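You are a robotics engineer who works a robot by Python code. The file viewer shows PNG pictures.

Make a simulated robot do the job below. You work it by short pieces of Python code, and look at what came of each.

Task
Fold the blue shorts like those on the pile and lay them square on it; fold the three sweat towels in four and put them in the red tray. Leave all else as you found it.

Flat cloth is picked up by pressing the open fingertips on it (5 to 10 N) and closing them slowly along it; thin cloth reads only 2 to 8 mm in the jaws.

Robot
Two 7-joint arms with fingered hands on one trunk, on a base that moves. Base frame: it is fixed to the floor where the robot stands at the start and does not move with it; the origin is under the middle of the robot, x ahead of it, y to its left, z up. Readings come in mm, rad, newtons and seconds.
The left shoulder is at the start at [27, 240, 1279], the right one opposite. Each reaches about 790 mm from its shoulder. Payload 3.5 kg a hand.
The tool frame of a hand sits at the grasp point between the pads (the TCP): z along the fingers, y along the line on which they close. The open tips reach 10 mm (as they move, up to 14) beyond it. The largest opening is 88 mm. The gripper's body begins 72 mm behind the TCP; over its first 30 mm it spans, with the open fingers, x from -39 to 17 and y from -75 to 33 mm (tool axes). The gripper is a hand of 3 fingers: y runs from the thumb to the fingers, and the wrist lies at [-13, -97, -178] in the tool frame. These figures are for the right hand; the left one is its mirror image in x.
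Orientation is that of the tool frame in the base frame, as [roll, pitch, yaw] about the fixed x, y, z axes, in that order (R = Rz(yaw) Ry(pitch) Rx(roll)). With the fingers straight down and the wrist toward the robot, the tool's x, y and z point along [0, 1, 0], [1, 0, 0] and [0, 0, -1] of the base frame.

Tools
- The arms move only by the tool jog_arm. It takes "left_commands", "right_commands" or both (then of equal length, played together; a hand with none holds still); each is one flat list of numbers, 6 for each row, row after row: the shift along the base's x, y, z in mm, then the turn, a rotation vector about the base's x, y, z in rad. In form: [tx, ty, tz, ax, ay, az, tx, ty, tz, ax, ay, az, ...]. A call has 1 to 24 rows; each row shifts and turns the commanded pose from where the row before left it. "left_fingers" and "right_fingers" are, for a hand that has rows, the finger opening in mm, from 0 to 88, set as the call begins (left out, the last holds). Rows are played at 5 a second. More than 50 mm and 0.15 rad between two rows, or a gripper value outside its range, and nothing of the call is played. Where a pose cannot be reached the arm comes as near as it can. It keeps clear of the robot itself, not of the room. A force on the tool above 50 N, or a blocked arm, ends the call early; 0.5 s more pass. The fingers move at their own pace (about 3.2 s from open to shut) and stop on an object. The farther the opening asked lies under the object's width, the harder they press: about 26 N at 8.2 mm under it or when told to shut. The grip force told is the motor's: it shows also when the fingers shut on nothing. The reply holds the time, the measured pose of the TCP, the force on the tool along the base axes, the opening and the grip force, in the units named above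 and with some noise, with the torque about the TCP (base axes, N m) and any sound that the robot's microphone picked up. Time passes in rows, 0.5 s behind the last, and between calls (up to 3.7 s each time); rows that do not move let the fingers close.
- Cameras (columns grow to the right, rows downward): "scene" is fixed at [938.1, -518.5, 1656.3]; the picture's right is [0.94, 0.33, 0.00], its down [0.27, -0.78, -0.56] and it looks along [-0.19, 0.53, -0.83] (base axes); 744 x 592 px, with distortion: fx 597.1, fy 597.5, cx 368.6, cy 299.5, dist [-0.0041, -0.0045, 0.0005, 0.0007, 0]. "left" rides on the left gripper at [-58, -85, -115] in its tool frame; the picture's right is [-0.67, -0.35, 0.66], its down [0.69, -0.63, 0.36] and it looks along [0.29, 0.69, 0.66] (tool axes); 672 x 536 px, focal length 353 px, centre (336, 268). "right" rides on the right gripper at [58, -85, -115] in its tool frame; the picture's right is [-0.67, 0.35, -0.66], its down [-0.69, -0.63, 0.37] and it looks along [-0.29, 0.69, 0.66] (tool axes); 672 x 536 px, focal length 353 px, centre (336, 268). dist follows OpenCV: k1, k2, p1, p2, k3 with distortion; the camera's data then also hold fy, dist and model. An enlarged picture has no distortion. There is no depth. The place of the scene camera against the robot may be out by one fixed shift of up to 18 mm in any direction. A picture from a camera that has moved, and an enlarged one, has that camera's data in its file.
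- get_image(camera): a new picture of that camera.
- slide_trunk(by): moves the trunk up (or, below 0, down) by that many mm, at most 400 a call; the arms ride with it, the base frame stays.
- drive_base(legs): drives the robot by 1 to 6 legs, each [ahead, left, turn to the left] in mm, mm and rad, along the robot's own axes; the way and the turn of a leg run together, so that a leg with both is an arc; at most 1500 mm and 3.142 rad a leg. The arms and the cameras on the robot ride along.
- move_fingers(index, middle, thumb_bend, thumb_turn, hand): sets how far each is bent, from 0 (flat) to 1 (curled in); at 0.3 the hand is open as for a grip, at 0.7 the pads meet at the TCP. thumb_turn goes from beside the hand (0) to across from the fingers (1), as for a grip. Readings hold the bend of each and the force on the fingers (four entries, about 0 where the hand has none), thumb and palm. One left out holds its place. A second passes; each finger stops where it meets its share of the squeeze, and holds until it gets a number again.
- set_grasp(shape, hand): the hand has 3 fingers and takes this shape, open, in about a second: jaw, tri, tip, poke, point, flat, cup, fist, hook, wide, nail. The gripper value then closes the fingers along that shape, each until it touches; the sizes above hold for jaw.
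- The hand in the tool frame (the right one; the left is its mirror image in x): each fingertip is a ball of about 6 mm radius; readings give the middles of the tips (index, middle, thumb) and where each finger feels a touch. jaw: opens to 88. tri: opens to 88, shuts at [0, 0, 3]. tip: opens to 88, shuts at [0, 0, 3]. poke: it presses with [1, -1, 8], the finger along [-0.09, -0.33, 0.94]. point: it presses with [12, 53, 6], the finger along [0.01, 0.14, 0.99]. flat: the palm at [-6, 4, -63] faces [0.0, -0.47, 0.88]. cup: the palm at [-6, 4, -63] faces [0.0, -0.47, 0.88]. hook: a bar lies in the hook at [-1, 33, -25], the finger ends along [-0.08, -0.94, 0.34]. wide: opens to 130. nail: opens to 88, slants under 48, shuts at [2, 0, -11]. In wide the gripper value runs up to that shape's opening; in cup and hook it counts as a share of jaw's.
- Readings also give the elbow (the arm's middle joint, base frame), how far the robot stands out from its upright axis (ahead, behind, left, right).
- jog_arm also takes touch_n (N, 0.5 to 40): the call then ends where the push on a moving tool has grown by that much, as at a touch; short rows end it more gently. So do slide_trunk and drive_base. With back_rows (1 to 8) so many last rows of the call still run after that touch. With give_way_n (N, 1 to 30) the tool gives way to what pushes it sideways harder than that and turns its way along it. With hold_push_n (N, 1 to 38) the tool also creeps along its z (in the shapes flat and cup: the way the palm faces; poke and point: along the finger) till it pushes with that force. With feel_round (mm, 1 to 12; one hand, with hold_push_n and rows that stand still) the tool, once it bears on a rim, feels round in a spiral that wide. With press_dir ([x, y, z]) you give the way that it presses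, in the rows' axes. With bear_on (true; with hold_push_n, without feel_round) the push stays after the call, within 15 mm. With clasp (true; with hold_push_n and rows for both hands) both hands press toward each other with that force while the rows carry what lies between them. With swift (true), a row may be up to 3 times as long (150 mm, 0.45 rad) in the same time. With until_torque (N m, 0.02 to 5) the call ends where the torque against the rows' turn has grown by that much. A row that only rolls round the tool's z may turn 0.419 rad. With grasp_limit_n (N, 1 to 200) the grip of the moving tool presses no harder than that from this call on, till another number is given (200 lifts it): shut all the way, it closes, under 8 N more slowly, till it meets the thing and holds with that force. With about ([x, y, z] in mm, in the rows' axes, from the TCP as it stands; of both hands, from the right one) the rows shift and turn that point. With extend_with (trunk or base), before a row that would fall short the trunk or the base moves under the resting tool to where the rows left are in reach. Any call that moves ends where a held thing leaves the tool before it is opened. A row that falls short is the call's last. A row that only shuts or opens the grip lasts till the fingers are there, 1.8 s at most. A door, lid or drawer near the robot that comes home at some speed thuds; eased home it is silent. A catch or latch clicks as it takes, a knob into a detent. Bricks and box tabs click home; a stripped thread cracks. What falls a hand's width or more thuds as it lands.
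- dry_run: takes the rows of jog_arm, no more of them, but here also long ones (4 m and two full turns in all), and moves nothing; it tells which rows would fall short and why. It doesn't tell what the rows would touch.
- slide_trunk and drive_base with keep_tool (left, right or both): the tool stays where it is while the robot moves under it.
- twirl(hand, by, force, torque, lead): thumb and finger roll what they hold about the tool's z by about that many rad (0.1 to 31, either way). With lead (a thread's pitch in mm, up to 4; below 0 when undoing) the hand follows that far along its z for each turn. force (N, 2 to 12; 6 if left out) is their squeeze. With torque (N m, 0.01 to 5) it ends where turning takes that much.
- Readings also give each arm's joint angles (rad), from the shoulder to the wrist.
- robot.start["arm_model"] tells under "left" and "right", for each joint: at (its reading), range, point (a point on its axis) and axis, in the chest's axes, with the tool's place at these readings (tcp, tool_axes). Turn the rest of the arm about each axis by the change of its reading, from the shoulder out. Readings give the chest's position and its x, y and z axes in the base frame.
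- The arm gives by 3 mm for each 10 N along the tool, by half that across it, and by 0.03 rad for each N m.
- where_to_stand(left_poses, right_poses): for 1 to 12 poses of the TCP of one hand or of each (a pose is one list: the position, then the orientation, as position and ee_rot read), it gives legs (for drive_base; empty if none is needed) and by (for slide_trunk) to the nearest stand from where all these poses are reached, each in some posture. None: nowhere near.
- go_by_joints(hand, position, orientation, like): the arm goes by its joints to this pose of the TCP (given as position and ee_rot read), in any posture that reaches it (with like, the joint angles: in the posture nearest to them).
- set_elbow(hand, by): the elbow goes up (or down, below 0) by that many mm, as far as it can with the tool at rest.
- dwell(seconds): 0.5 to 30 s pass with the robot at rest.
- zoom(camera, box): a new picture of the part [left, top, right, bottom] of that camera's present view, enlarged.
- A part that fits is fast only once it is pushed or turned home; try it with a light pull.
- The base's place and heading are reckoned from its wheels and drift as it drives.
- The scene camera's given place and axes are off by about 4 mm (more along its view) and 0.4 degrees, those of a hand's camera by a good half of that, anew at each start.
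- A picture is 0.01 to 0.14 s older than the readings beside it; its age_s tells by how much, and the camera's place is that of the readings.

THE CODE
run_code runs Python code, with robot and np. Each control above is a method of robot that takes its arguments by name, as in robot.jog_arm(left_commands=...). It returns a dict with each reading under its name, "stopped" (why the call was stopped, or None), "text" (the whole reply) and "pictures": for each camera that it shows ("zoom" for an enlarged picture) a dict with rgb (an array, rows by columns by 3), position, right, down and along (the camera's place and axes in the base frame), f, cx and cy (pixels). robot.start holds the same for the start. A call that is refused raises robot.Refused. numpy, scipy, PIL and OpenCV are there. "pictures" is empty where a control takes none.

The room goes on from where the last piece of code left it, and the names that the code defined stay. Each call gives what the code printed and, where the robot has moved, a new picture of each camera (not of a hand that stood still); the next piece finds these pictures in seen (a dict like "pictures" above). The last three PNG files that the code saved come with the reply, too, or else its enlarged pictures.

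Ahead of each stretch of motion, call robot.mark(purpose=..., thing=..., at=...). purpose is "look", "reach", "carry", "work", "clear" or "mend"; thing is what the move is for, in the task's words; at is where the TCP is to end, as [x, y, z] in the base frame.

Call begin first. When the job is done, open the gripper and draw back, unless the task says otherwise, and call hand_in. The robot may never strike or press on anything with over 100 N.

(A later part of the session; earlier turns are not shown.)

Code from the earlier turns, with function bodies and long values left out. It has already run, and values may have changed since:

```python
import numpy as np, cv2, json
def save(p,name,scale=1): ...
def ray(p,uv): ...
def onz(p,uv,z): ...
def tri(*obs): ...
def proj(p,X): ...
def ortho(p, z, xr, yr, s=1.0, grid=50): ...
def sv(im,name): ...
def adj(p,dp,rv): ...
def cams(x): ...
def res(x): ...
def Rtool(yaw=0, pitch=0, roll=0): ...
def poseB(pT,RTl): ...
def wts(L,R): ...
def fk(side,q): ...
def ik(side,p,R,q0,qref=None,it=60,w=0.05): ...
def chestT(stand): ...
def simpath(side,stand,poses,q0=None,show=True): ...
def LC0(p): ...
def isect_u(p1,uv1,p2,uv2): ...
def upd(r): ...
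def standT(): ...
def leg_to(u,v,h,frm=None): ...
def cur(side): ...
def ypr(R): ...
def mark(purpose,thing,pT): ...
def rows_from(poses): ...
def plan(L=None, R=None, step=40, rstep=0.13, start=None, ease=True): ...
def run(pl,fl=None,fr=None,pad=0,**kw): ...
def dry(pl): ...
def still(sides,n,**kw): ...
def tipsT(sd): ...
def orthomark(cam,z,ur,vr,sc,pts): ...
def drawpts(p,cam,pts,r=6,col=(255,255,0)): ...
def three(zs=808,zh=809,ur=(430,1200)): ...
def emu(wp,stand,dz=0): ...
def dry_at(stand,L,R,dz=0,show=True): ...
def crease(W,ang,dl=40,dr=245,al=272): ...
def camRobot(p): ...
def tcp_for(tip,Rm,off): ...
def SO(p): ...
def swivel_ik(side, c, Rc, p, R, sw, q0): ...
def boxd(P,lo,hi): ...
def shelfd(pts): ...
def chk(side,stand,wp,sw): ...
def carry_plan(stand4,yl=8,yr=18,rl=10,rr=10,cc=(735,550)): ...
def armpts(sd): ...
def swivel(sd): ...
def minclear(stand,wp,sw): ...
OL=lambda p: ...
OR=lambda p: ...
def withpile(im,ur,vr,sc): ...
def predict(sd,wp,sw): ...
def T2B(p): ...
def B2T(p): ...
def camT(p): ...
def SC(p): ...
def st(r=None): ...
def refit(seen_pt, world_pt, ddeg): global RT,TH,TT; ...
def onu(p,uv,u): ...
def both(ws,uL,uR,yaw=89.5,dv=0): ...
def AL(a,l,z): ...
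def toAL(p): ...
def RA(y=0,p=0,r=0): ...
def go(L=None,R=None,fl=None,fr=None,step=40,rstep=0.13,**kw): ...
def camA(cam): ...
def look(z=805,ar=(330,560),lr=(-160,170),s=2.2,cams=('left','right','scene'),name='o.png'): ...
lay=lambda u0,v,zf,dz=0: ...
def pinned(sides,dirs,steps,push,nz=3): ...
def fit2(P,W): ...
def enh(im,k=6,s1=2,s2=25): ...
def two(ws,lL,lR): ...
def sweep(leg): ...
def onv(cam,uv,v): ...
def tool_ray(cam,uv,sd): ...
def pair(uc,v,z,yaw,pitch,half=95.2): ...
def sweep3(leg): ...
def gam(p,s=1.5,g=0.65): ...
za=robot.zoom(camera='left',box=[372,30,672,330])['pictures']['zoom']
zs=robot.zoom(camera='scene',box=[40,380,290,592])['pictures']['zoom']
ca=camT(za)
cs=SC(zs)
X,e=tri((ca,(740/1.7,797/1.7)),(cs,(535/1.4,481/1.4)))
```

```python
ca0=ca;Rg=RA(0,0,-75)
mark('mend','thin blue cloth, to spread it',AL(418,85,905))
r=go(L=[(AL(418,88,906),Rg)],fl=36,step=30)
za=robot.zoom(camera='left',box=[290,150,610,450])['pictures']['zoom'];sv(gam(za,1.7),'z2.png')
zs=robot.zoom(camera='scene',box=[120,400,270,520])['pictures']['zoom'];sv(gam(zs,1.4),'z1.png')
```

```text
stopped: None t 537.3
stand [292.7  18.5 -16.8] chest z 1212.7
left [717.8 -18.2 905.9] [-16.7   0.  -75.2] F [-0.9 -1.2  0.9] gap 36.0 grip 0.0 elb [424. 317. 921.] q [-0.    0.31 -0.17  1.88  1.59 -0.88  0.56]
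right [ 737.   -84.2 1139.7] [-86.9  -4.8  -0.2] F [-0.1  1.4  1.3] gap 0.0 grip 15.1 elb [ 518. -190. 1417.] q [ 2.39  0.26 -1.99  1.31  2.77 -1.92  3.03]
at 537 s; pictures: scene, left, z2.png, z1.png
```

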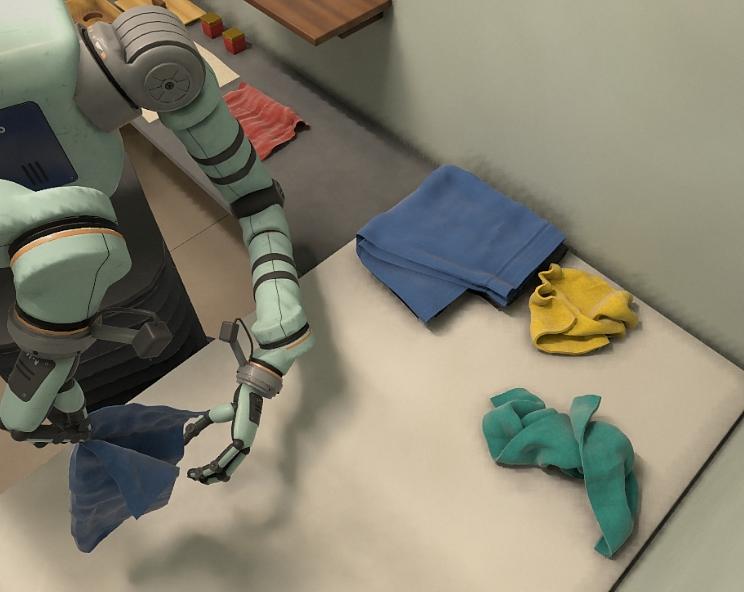

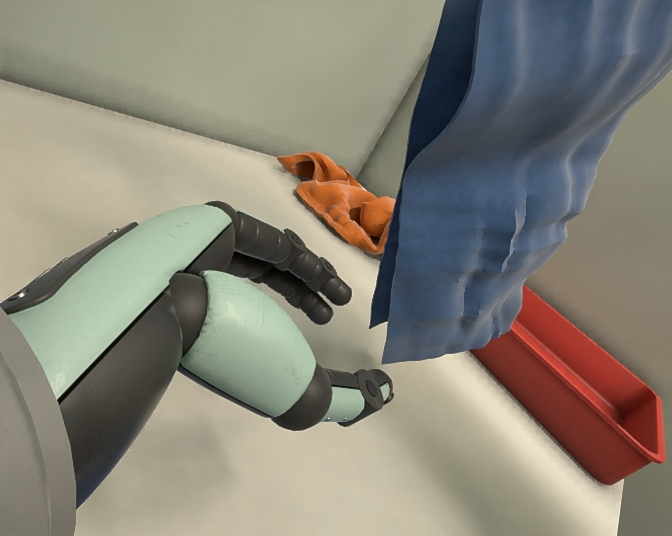

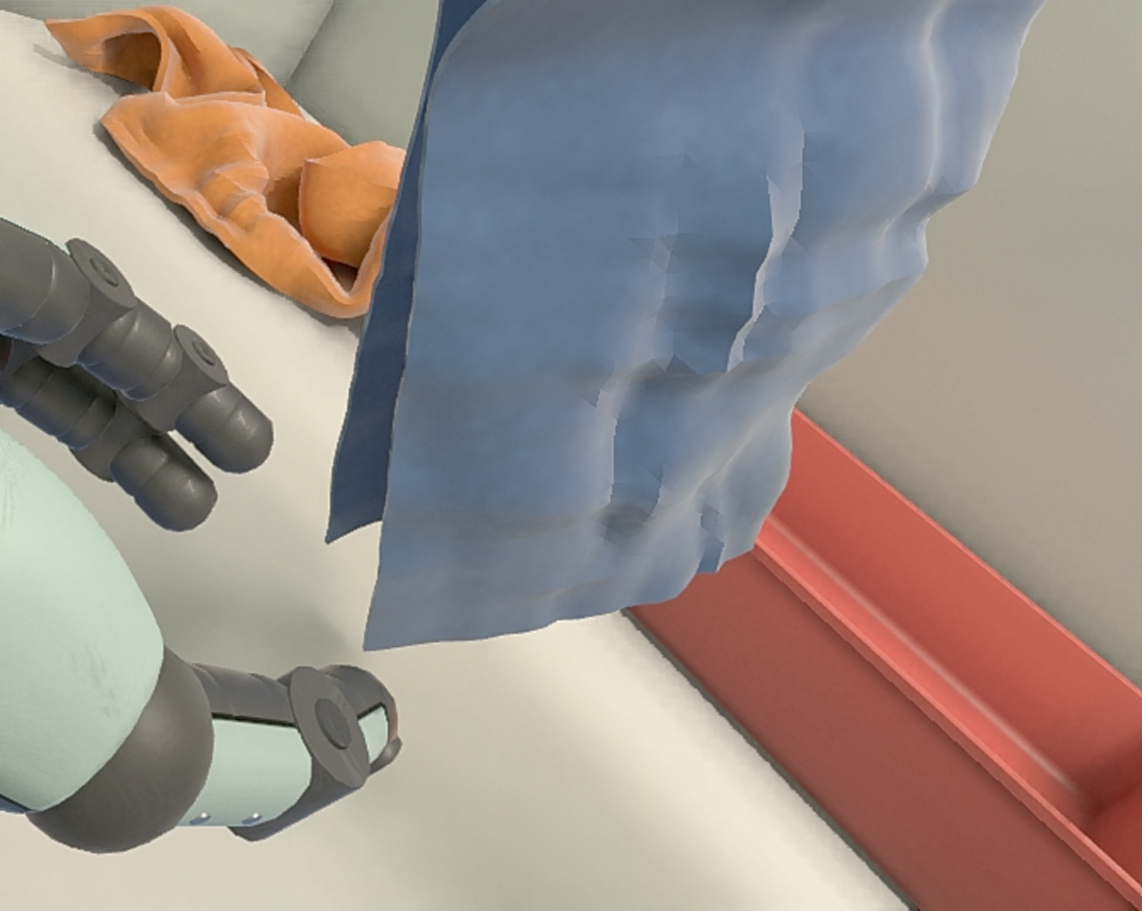

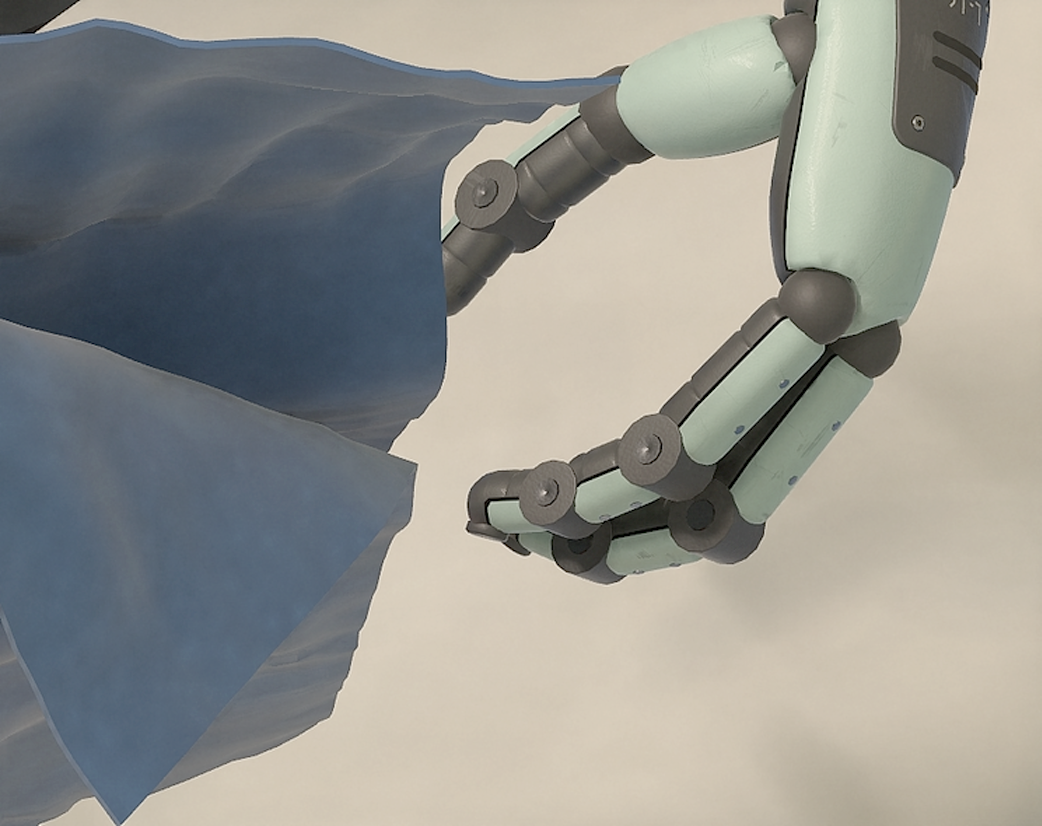

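```python
ca=camT(za);cs=SC(zs)
for nm,a,b in[('FL',(800,888),(364,650)),('NL',(740,797),(327,543))]:
    X,e=tri((ca0,(a[0]/1.7,a[1]/1.7)),(ca,(b[0]/1.7,b[1]/1.7)));print(nm,toAL(X).round(1),e)
X,e=tri((ca,(327/1.7,543/1.7)),(cs,(332/1.4,715/1.4)));print('NL scene',toAL(X).round(1),e)
def epi(camA_,uv,camB_,poly):
    # point on the ray of uv whose picture in camB_ is nearest to the polyline
    o,d=ray(camA_,uv);ts=np.arange(100,500,0.5);q=proj(camB_,o+ts[:,None]*d)
    P=np.vstack([np.linspace(poly[i],poly[i+1],60) for i in range(len(poly)-1)])
    D=np.linalg.norm(q[:,None]-P[None],axis=2);i=np.unravel_index(D.argmin(),D.shape)[0];return o+ts[i]*d,D.min()
hemF=np.array([(364,650),(378,580),(385,490),(403,380),(420,230),(425,110),(450,40)])/1.7
hemN=np.array([(327,543),(334,480),(352,370),(378,270),(405,160),(440,0)])/1.7
for uv in[(832,810),(850,730),(880,640)]:
    X,e=epi(ca0,np.array(uv)/1.7,ca,hemF);print('F',toAL(X).round(1),round(e,1))
for uv in[(742,730),(765,630),(790,520)]:
    X,e=epi(ca0,np.array(uv)/1.7,ca,hemN);print('N',toAL(X).round(1),round(e,1))
bot=np.array([(364,650),(480,637),(560,620),(620,608),(680,597),(752,548)])/1.7
for uv in[(900,865),(1000,830),(1110,790)]:
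    X,e=epi(ca0,np.array(uv)/1.7,ca,bot);print('B',toAL(X).round(1),round(e,1))
print([toAL(t).round(1) for t in tipsT('left')])
```

```text
FL [430.4  34.6 869.4] [0.5, 0.5]
NL [449.5  40.  878.6] [0.3, 0.3]
NL scene [450.8  38.8 877.7] [0.2, 0.2]
F [428.5  51.2 895.5] 0.4
F [429.7  63.2 915.2] 0.2
F [429.4  75.4 935.1] 0.6
N [455.9  43.4 892.1] 0.5
N [457.6  55.5 917. ] 0.4
N [462.6  60.9 938.3] 0.4
B [419.6  33.4 886.8] 0.1
B [417.4  14.5 896. ] 0.1
B [414.9  -6.  906.6] 0.1
[array([441.4,  83.8, 910. ]), array([441.5,  86.7, 895.8]), array([393.3,  86.4, 905.2])]
at 537 s; pictures: none, as the robot has not moved
```

```python
mark('mend','thin blue cloth, to spread it',AL(418,35,902))
r=go(L=[(AL(418,35,902),Rg)],step=18)
r=still(['left'],10,left_fingers=0,grasp_limit_n=15);st(r)
za=robot.zoom(camera='left',box=[250,200,530,450])['pictures']['zoom'];sv(gam(za,1.5),'z2.png')
zs=robot.zoom(camera='scene',box=[100,400,250,520])['pictures']['zoom'];sv(gam(zs,1.4),'z1.png')
```

```text
stopped: None t 538.4
stand [292.7  18.5 -16.8] chest z 1212.1
left [702.8 -69.  901.7] [-16.8  -0.1 -75.2] F [0.1 0.5 1.5] gap 36.0 grip 0.1 elb [423. 289. 914.] q [ 0.02  0.22 -0.27  1.87  1.41 -0.8   0.62]
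right [ 736.9  -84.3 1139.5] [-86.9  -4.8  -0.2] F [-0.1  1.3  1.3] gap 0.0 grip 15.1 elb [ 518. -190. 1417.] q [ 2.39  0.26 -1.99  1.31  2.77 -1.92  3.03]
stopped: None t 542.2
stand [292.7  18.5 -16.8] chest z 1212.2
left [703.  -68.6 902. ] [-16.8  -0.1 -75.2] F [0.1 0.2 1.4] gap 0.0 grip 15.2 elb [423. 289. 914.] q [ 0.02  0.22 -0.27  1.87  1.41 -0.81  0.62]
right [ 736.9  -84.2 1139.7] [-86.9  -4.8  -0.2] F [-0.   1.2  1.1] gap 0.0 grip 14.9 elb [ 518. -190. 1417.] q [ 2.39  0.26 -1.99  1.31  2.77 -1.92  3.03]
at 544 s; pictures: scene, left, z2.png, z1.png
```

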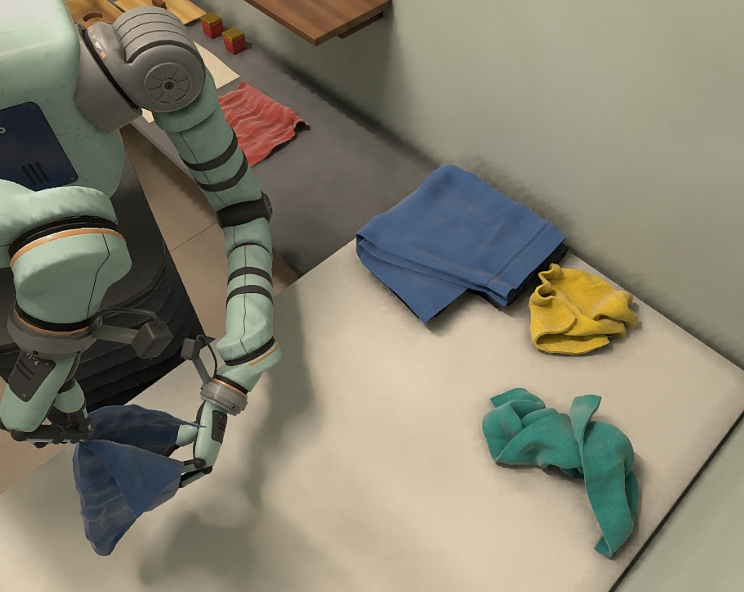

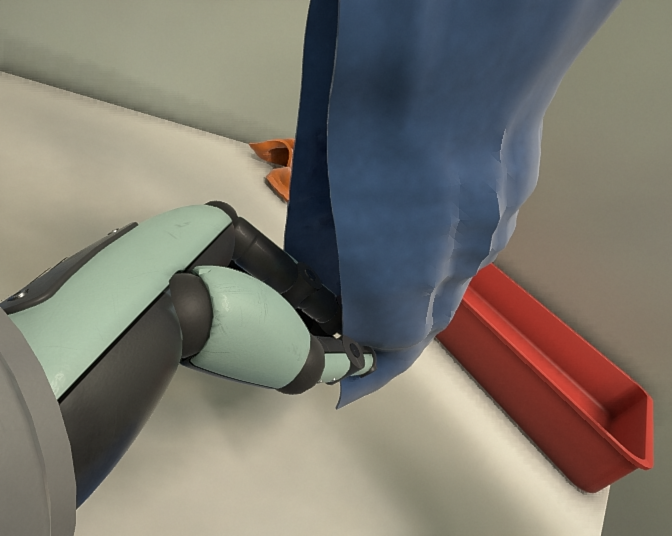

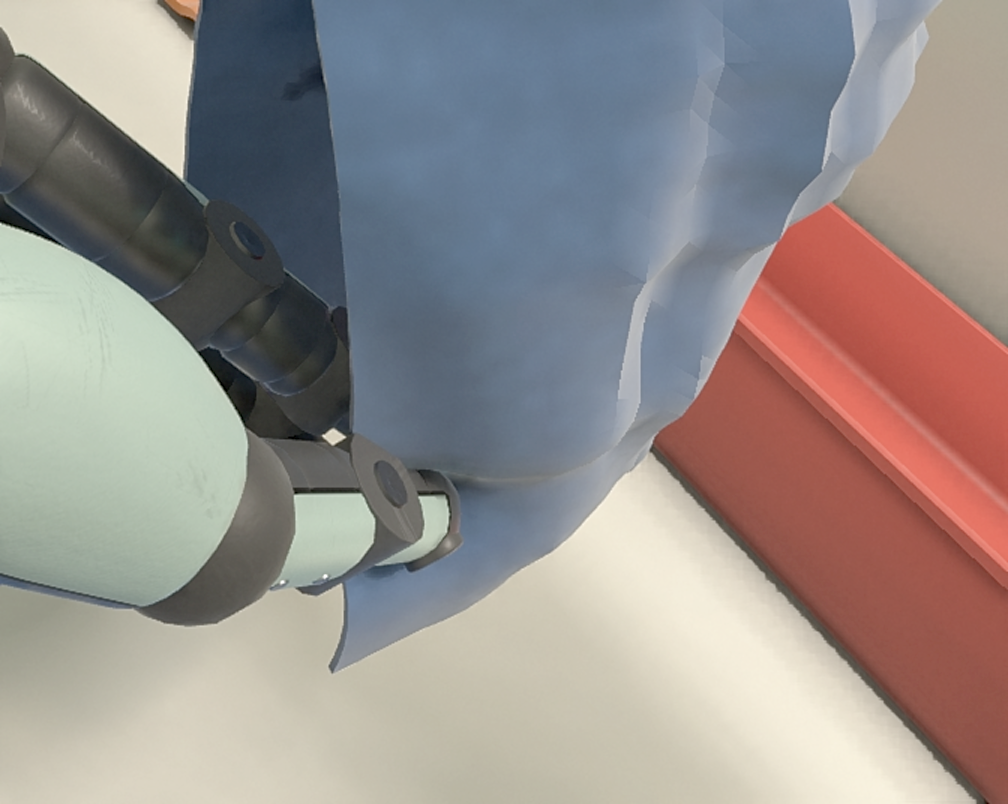

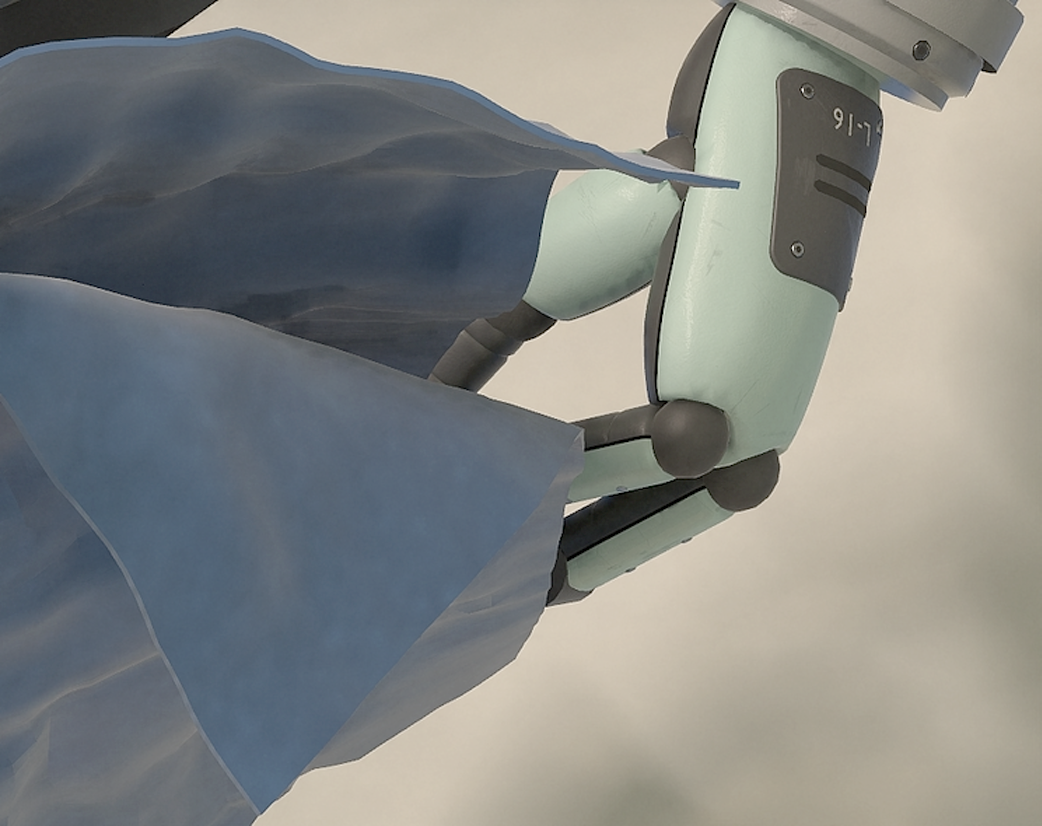

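```python
L=[(AL(422,105,955),RA(0,0,-60)),(AL(428,140,1045),RA(0,0,-35)),(AL(430,135,1120),RA(0,0,-12))]
R=[(AL(452,-10,1135),RA(-45,-3)),(AL(447,-55,1100),RA(-18,0)),(AL(440,-72,1030),RA(0,0))]
mark('mend','thin blue cloth, to spread it',L[-1][0])
r=go(L=L,R=R,step=30)
zs=robot.zoom(camera='scene',box=[0,300,330,592])['pictures']['zoom'];sv(gam(zs,1.5),'z1.png')
```

```text
stopped: None t 546.4
stand [292.7  18.5 -16.8] chest z 1213.1
left [ 743.    21.9 1119.7] [-17.    0.1 -11.9] F [ 0.2 -1.9 -1.8] gap 0.0 grip 15.3 elb [ 679.  352. 1160.] q [ 1.06  0.97 -0.53  2.3   1.78 -2.13  2.06]
right [ 691.6 -177.6 1029.6] [-16.8  -0.3   0.2] F [0.1 2.1 1.6] gap 0.0 grip 15.2 elb [ 498. -398. 1342.] q [ 1.93  0.87 -1.8   2.18  1.43 -1.41  2.3 ]
at 547 s; pictures: scene, right, left, z1.png
```

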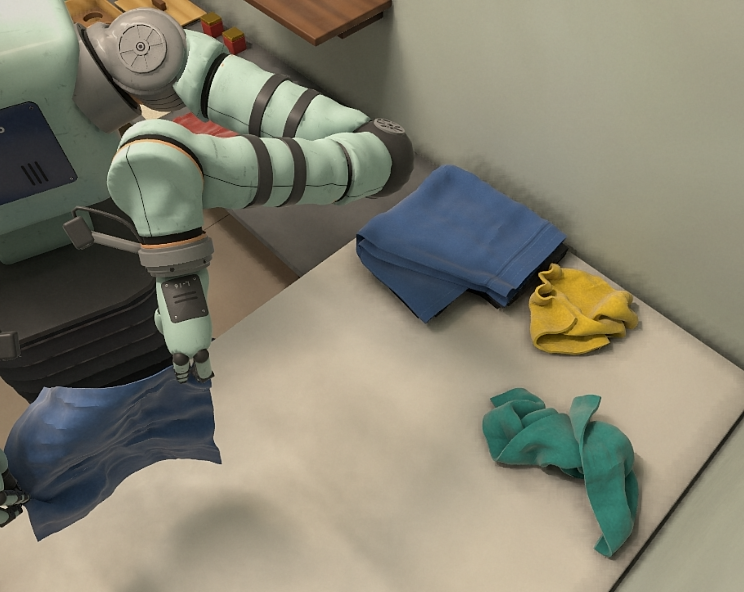

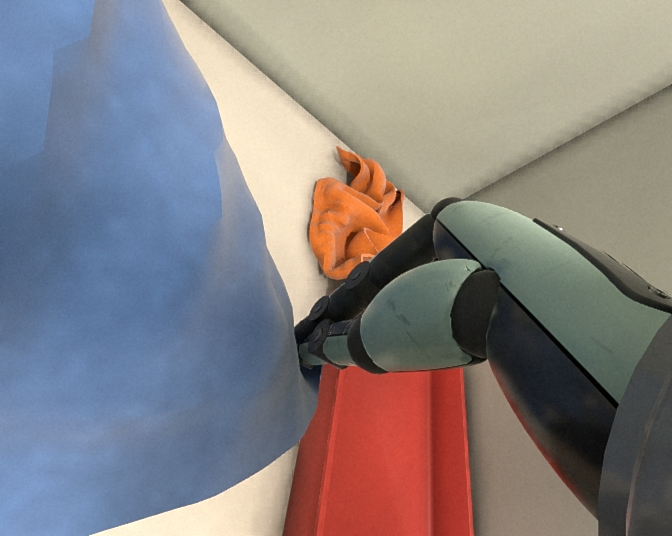

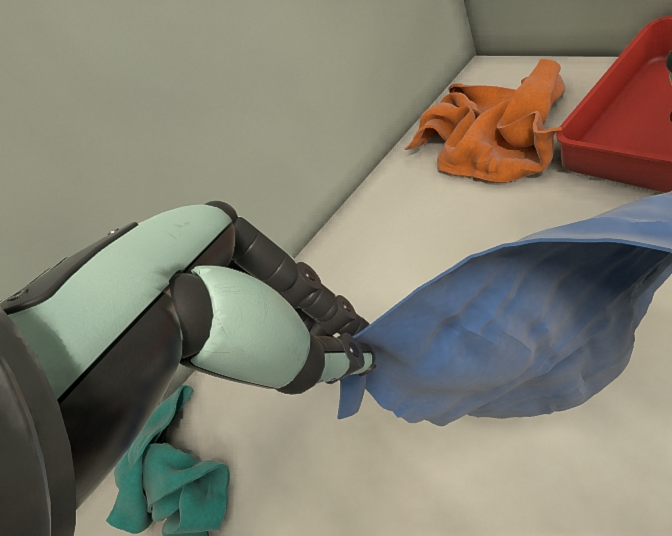

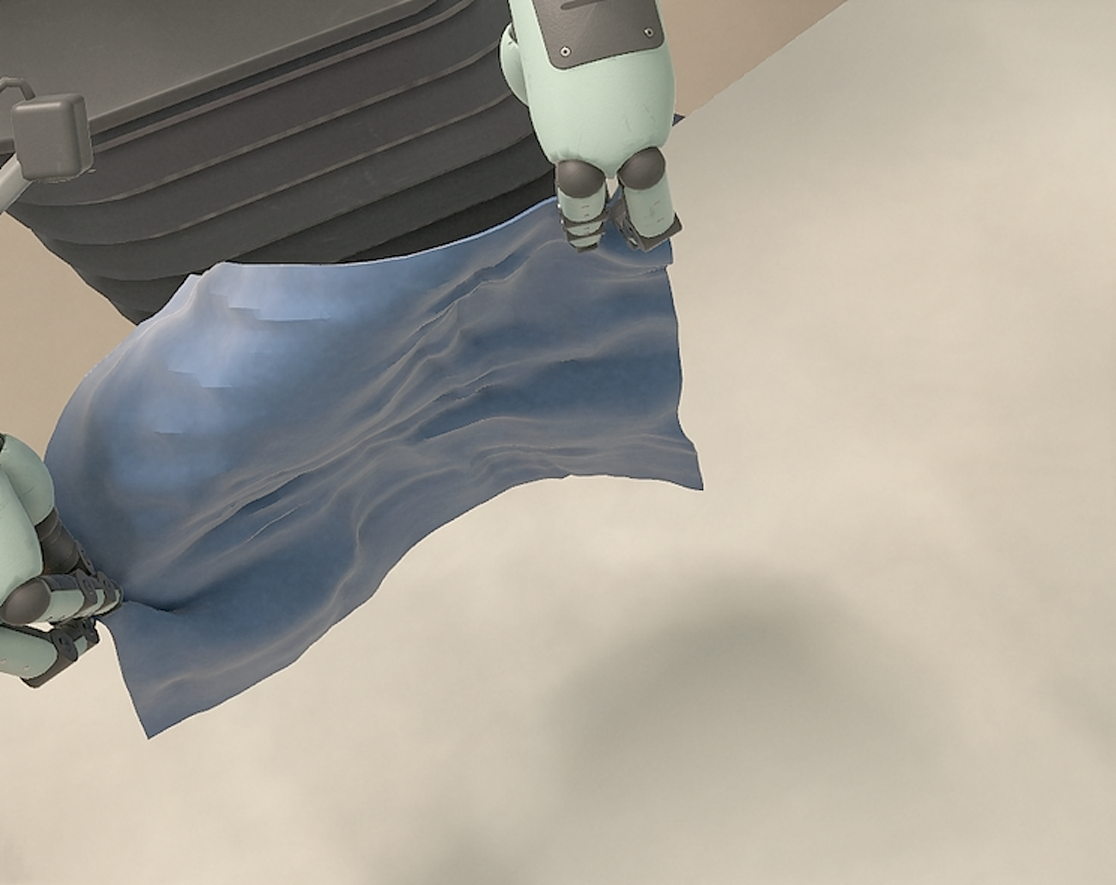

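```python
predict('right',[cur('right')],90)
mark('mend','thin blue cloth, to spread it',AL(420,-130,975))
r=robot.set_elbow(hand='right',by=-260);st(r);print(swivel('right'))
r=still(['right'],4,right_fingers=50);st(r)
R=[(AL(436,-100,1025),RA(0,0,15)),(AL(420,-125,975),RA(0,0,50))];L=[(AL(430,135,1130),RA(0,0,-14)),(AL(430,135,1150),RA(0,0,-18))]
predict('right',R,swivel('right'))
r=go(R=R,L=L,step=30)
zs=robot.zoom(camera='scene',box=[0,300,330,592])['pictures']['zoom'];sv(gam(zs,1.5),'z1.png')
```

```text
right [ 692. -178. 1030.] e 0 sw 90 E [ 497. -432. 1207.] W [ 596. -163. 1208.] shelf 774
stopped: None t 550.0
stand [292.7  18.5 -16.8] chest z 1212.1
left [ 743.    22.2 1119.6] [-17.    0.1 -12.1] F [ 1.6 -1.4 -1.1] gap 0.0 grip 14.9 elb [ 679.  352. 1160.] q [ 1.06  0.97 -0.53  2.3   1.78 -2.13  2.06]
right [ 692.6 -178.1 1030.5] [-16.9  -0.4   0.3] F [0.9 2.2 1.3] gap 0.0 grip 15.0 elb [ 485. -402. 1095.] q [ 1.04  0.61 -0.8   2.16  1.57 -2.45  2.22]
60.7384069202071
stopped: None t 552.1
stand [292.7  18.5 -16.8] chest z 1212.1
left [ 743.2   22.2 1119.8] [-17.1   0.1 -12.1] F [ 2.  -0.  -0.3] gap 0.0 grip 14.7 elb [ 679.  352. 1160.] q [ 1.06  0.97 -0.53  2.3   1.78 -2.13  2.06]
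right [ 692.6 -178.4 1029.8] [-16.9  -0.3   0.2] F [ 0.6  0.4 -0.2] gap 49.6 grip 0.1 elb [ 485. -402. 1094.] q [ 1.04  0.61 -0.8   2.16  1.57 -2.45  2.22]
right [ 681. -203. 1025.] e 0 sw 61 E [ 423. -447. 1075.] W [ 571. -231. 1194.] shelf 792
right [ 658. -223.  975.] e 0 sw 61 E [ 275. -468. 1030.] W [ 524. -333. 1080.] shelf 790
stopped: None t 555.7
stand [292.7  18.5 -16.8] chest z 1212.3
left [ 743.7   22.9 1150.1] [-16.8  -0.3 -17.8] F [ 0.5 -0.5 -0.2] gap 0.0 grip 14.9 elb [ 677.  360. 1169.] q [ 1.06  1.   -0.44  2.27  1.85 -2.06  2.04]
right [ 658.5 -222.2  975.6] [-17.    0.   50.1] F [-0.9 -0.5  2.5] gap 49.6 grip 0.1 elb [ 269. -391.  958.] q [ 0.17  0.57 -0.18  2.22  1.23 -1.27  1.26]
at 557 s; pictures: scene, right, left, z1.png
```

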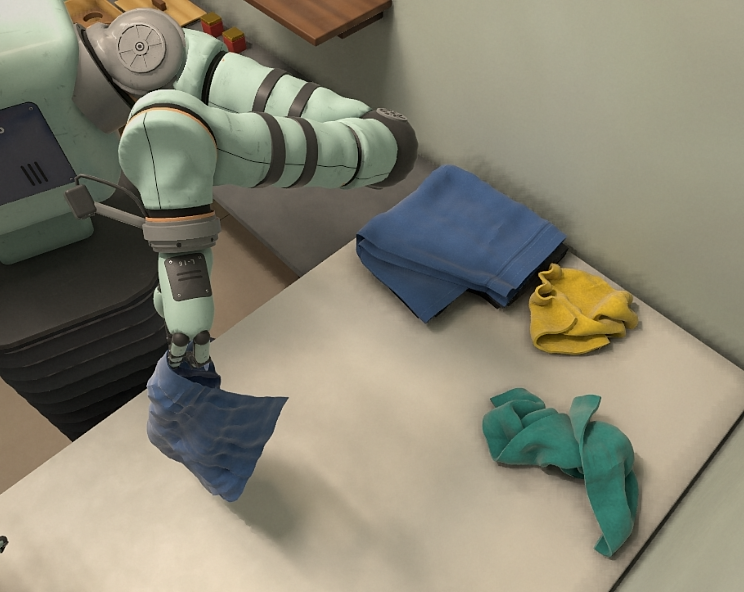

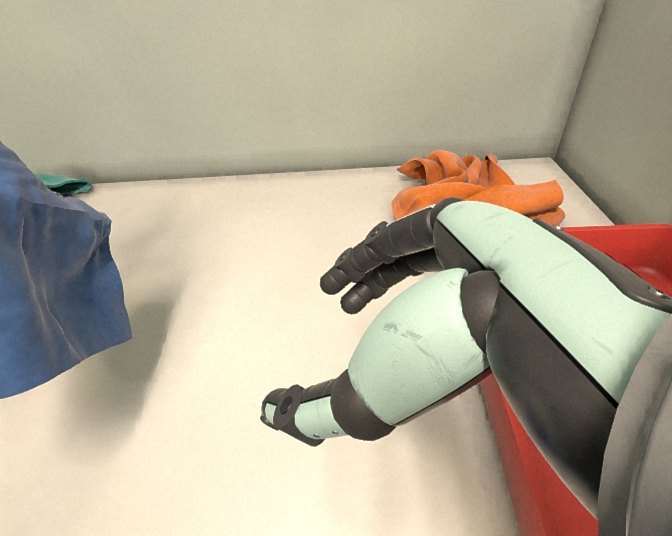

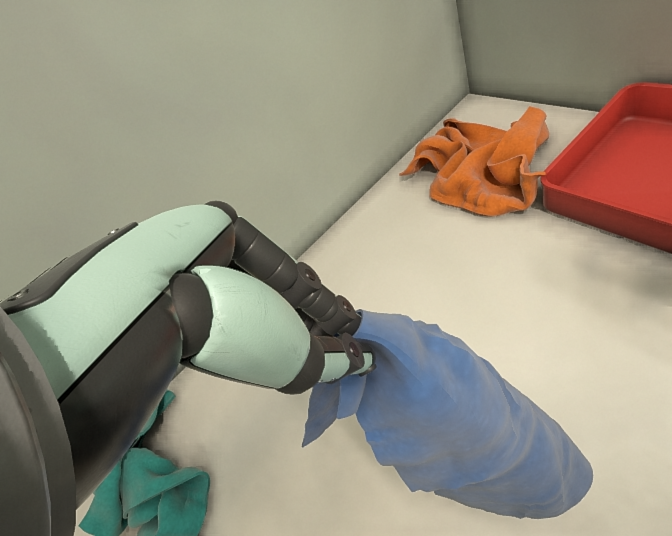

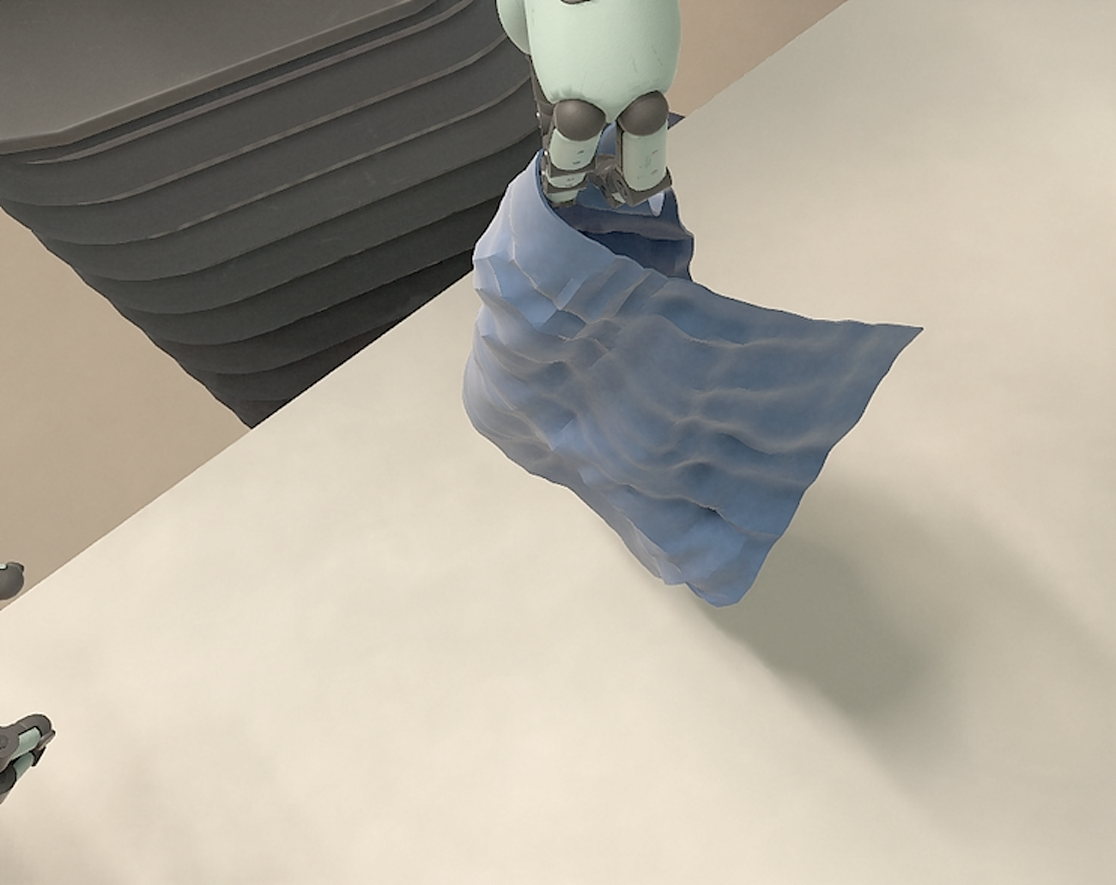

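```python
L=[(AL(420,135,1150),RA(-50,0,-8)),(AL(410,130,1150),RA(-100,0,0))]
R=[(AL(420,-125,985),RA(0,0,50)),(AL(420,-125,1010),RA(0,0,45))]
predict('left',L,swivel('left'))
mark('mend','thin blue cloth, to spread it',L[-1][0])
r=go(L=L,R=R,step=30,rstep=0.12)
zs=robot.zoom(camera='scene',box=[0,300,330,592])['pictures']['zoom'];sv(gam(zs,1.5),'z1.png')
```

```text
left [ 734.   26. 1150.] e 0 sw 64 E [ 673.  370. 1177.] W [ 730.  130. 1324.] shelf 347
left [ 723.   24. 1150.] e 0 sw 64 E [ 689.  339. 1186.] W [ 778.  105. 1328.] shelf 358
stopped: None t 561.9
stand [292.7  18.5 -16.8] chest z 1212.0
left [ 722.4   24.2 1150.6] [-1.17e+02  2.00e-01 -1.00e-01] F [ 0.   0.9 -0.1] gap 0.0 grip 15.1 elb [ 691.  293. 1129.] q [ 1.07  0.72 -0.26  1.84  2.63 -2.34  0.35]
right [ 658.5 -222.9 1009.5] [-16.8   0.1  44.9] F [0.5 0.1 2. ] gap 49.6 grip 0.0 elb [ 297. -416.  979.] q [ 0.29  0.65 -0.19  2.3   1.26 -1.44  1.46]
at 563 s; pictures: scene, right, left, z1.png
```

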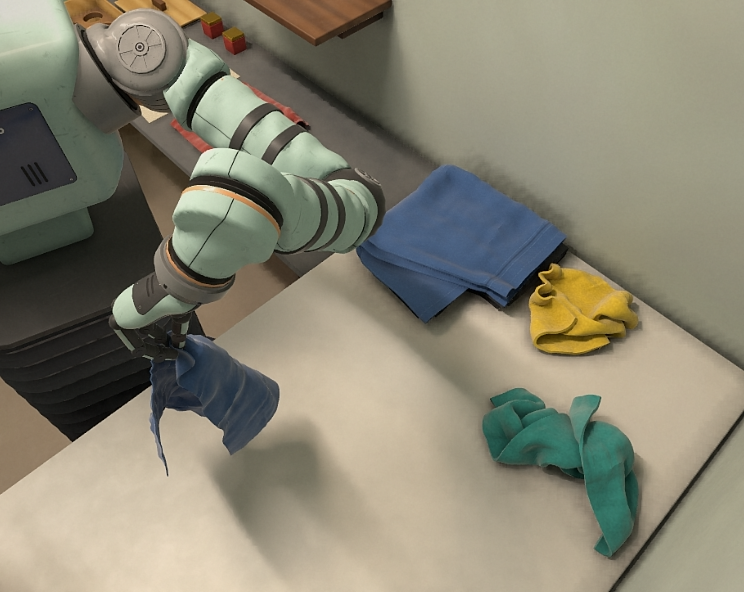

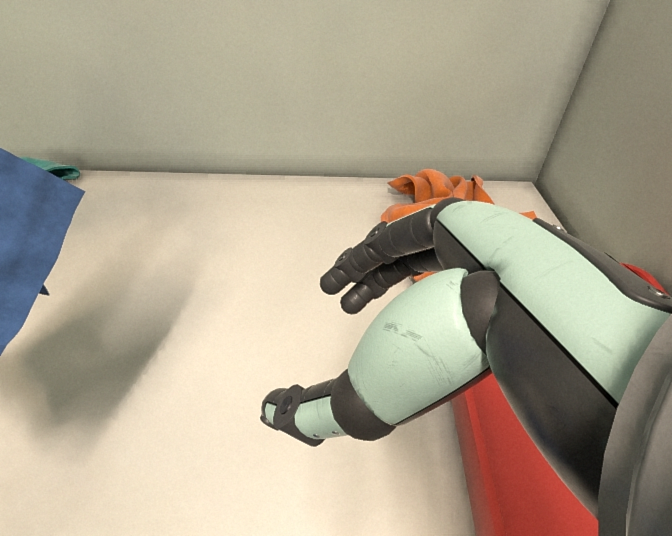

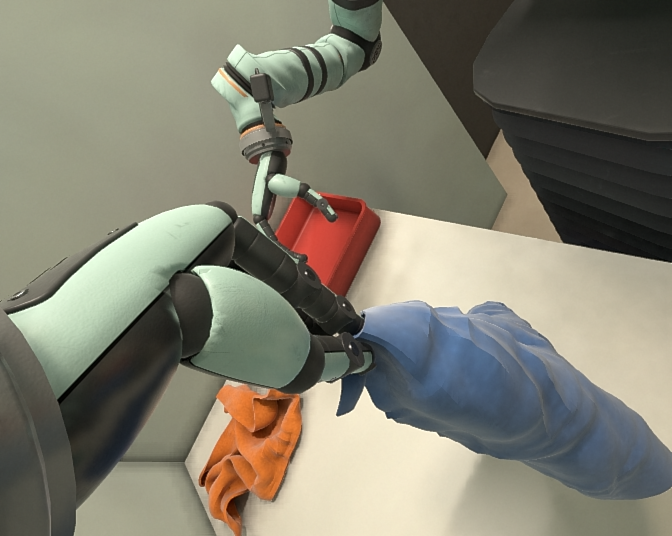

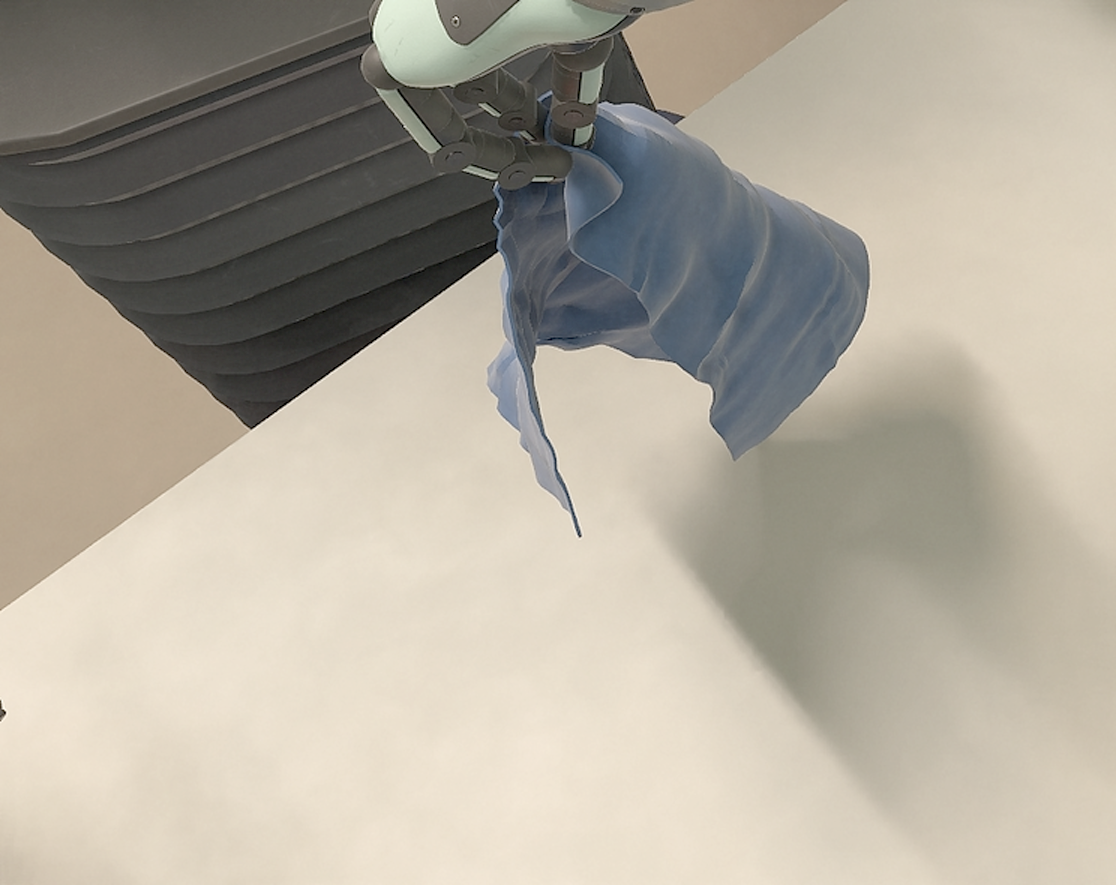

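```python
cs=SC(zs);cr=camT(seen['right'])
X,e=tri((cr,(85,191)),(cs,(580/1.5,537/1.5)));print('FR',toAL(X).round(1),e,np.linalg.norm(X-cur('left')[0]));FR=X
X,e=tri((cr,(49,295)),(cs,(737/1.5,461/1.5)));print('NL',toAL(X).round(1),e,np.linalg.norm(X-cur('left')[0]))
hem=np.array([(580,537),(570,495),(545,435),(530,370),(510,300),(497,220)])/1.5
side=np.array([(580,537),(560,502),(538,482),(520,435),(497,408),(487,378)])/1.5
for uv in[(50,174),(5,151)]:
    X,e=epi(cr,uv,cs,hem);print('hem',toAL(X).round(1),round(e,1))
for uv in[(68,230),(42,285),(5,348)]:
    X,e=epi(cr,uv,cs,side);print('side',toAL(X).round(1),round(e,1))
```

```text
FR [ 481.1   81.6 1006.5] [0.7, 0.7] 167.91698984379423
NL [442.3 138.6 917.1] [1.9, 1.9] 235.933701115496
hem [ 468.9   85.6 1024.8] 0.2
hem [ 454.1   87.1 1046.3] 0.1
side [454.7  75.8 991.9] 0.1
side [419.3  68.3 974.6] 0.2
side [381.5  60.7 960.4] 0.2
at 563 s; pictures: none, as the robot has not moved
```

```python
Rg=RA(85,15,25);g=AL(457,81,1011);pre=g-Rg[:,2]*55
print(toAL(pre).round())
R=[(AL(450,-60,1050),RA(40,10,35)),(AL(480,30,1070),RA(75,15,27)),(pre,Rg)]
predict('right',R+[(g,Rg)],swivel('right'))
d=robot.dry_run(right_commands=rows_from([cur('right')]+R+[(g,Rg)]));print(d['text'][:300])
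mark('mend','thin blue cloth, to spread it',pre)
if 'every row' in d['text']:
    r=go(R=R,fr=50,step=32)
    zs=robot.zoom(camera='scene',box=[60,360,260,540])['pictures']['zoom'];sv(gam(zs,1.5),'z1.png')
```

```text
[ 479.   66. 1059.]
right [ 706. -169. 1050.] e 0 sw 41 E [ 412. -412. 1022.] W [ 640. -320. 1170.] shelf 792
right [ 761.  -92. 1070.] e 0 sw 41 E [ 518. -341. 1083.] W [ 769. -253. 1192.] shelf 792
right [ 770.  -57. 1059.] e 0 sw 41 E [ 541. -303. 1101.] W [ 801. -213. 1185.] shelf 793
right [ 754.  -36. 1011.] e 0 sw 41 E [ 526. -299. 1069.] W [ 784. -193. 1136.] shelf 792
every row is in reach
right fingertips at the last pose, as now bent (base frame): [[667.0, -362.0, 1018.0], [677.0, -370.0, 1013.0], [626.0, -406.0, 1001.0]]
stopped: None t 566.8
stand [292.7  18.5 -16.8] chest z 1212.7
left [ 722.8   25.3 1150.5] [-1.169e+02  2.000e-01 -1.000e-01] F [-0.2  0.6 -0.2] gap 0.0 grip 15.0 elb [ 691.  293. 1129.] q [ 1.06  0.72 -0.25  1.85  2.63 -2.34  0.36]
right [ 770.3  -54.9 1059.4] [68.5 15.1 25.2] F [ 0.4 -0.   0.7] gap 49.6 grip 0.1 elb [ 540. -303. 1100.] q [ 1.17  0.24 -0.48  1.14  2.21 -1.8   0.02]
at 567 s; pictures: scene, right, z1.png
```

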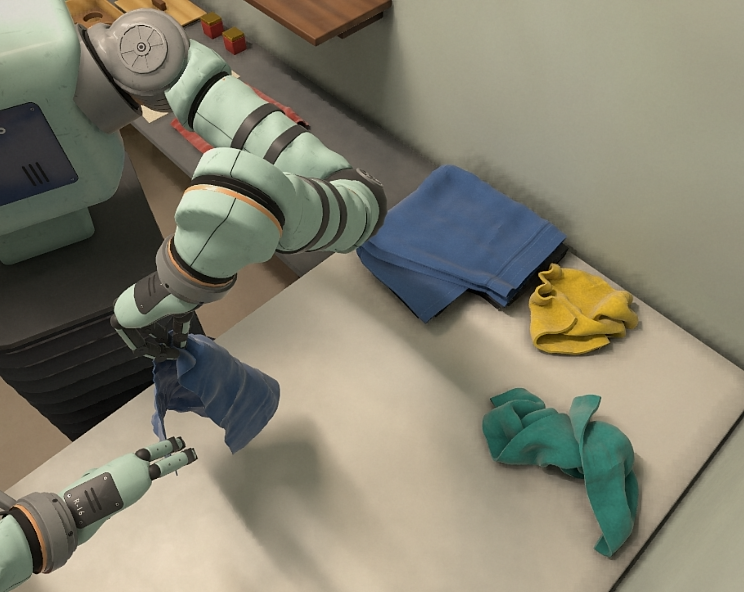

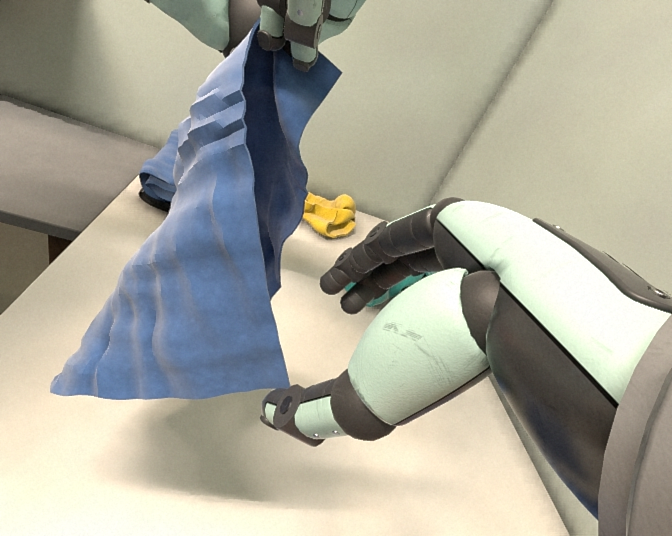

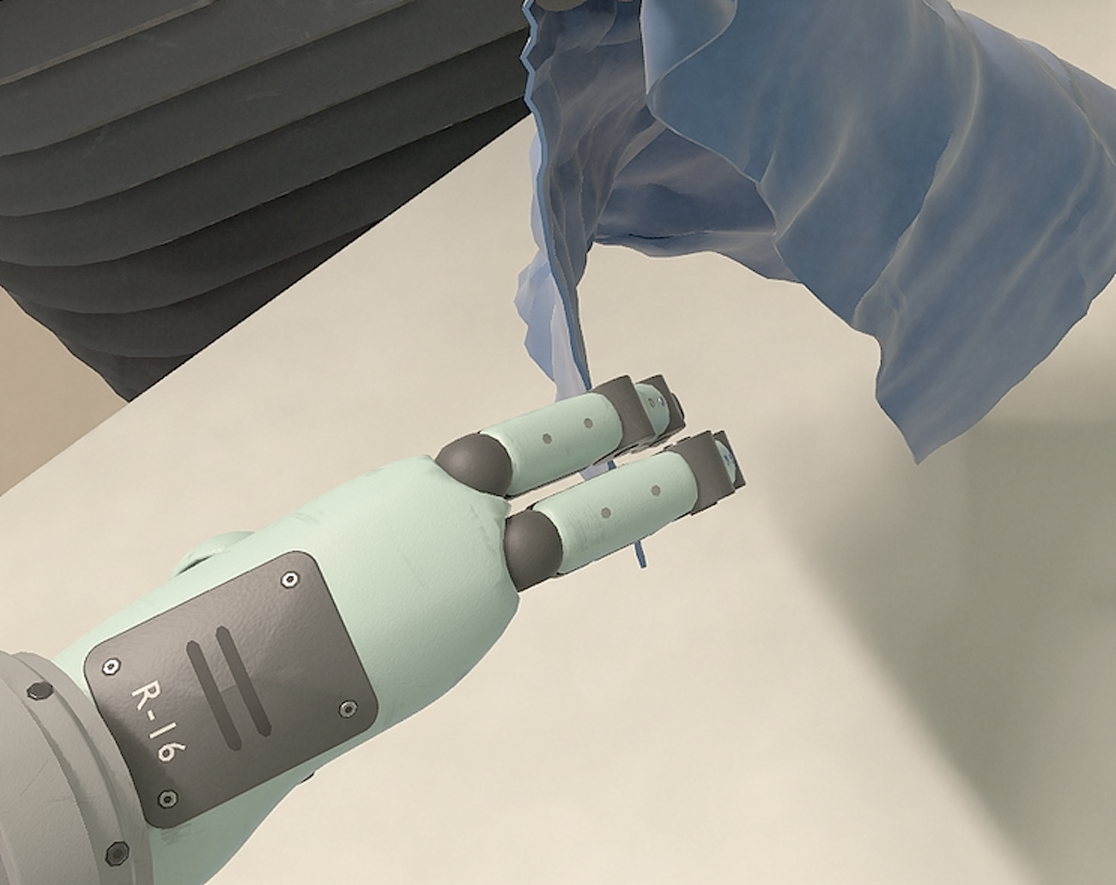

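```python
cs=SC(zs);cr=camT(seen['right'])
X,e=tri((cr,(289,387)),(cs,(644/1.5,568/1.5)));print('FR',toAL(X).round(1),e)
g2=g+(X-FR);print(toAL(g2))
mark('mend','thin blue cloth, to spread it',g2)
r=go(R=[(g2,Rg)],step=18)
r=still(['right'],12,right_fingers=0);st(r)
```

```text
FR [ 477.8   78.8 1007.5] [0.9, 0.9]
[ 453.69293704   78.11844927 1012.        ]
stopped: None t 568.9
stand [292.7  18.5 -16.8] chest z 1212.4
left [ 722.8   25.  1150.4] [-116.9    0.2   -0.2] F [-0.   0.1  0.1] gap 0.0 grip 15.0 elb [ 691.  293. 1129.] q [ 1.06  0.72 -0.25  1.85  2.63 -2.34  0.36]
right [ 750.1  -39.9 1011.9] [67.9 14.9 24.8] F [0.8 1.1 2.3] gap 49.6 grip 0.0 elb [ 521. -307. 1066.] q [ 1.05  0.24 -0.55  1.25  2.11 -1.68 -0.02]
stopped: None t 573.1
stand [292.7  18.5 -16.8] chest z 1212.4
left [ 722.9   25.1 1150.3] [-1.169e+02  2.000e-01 -1.000e-01] F [ 0.  -0.1 -0.3] gap 0.0 grip 15.4 elb [ 691.  293. 1129.] q [ 1.06  0.72 -0.25  1.85  2.63 -2.34  0.36]
right [ 750.1  -39.9 1012. ] [67.8 14.8 24.8] F [0.5 1.6 2.4] gap 0.0 grip 14.6 elb [ 521. -307. 1066.] q [ 1.05  0.24 -0.55  1.25  2.11 -1.68 -0.02]
at 574 s; pictures: scene, right
```

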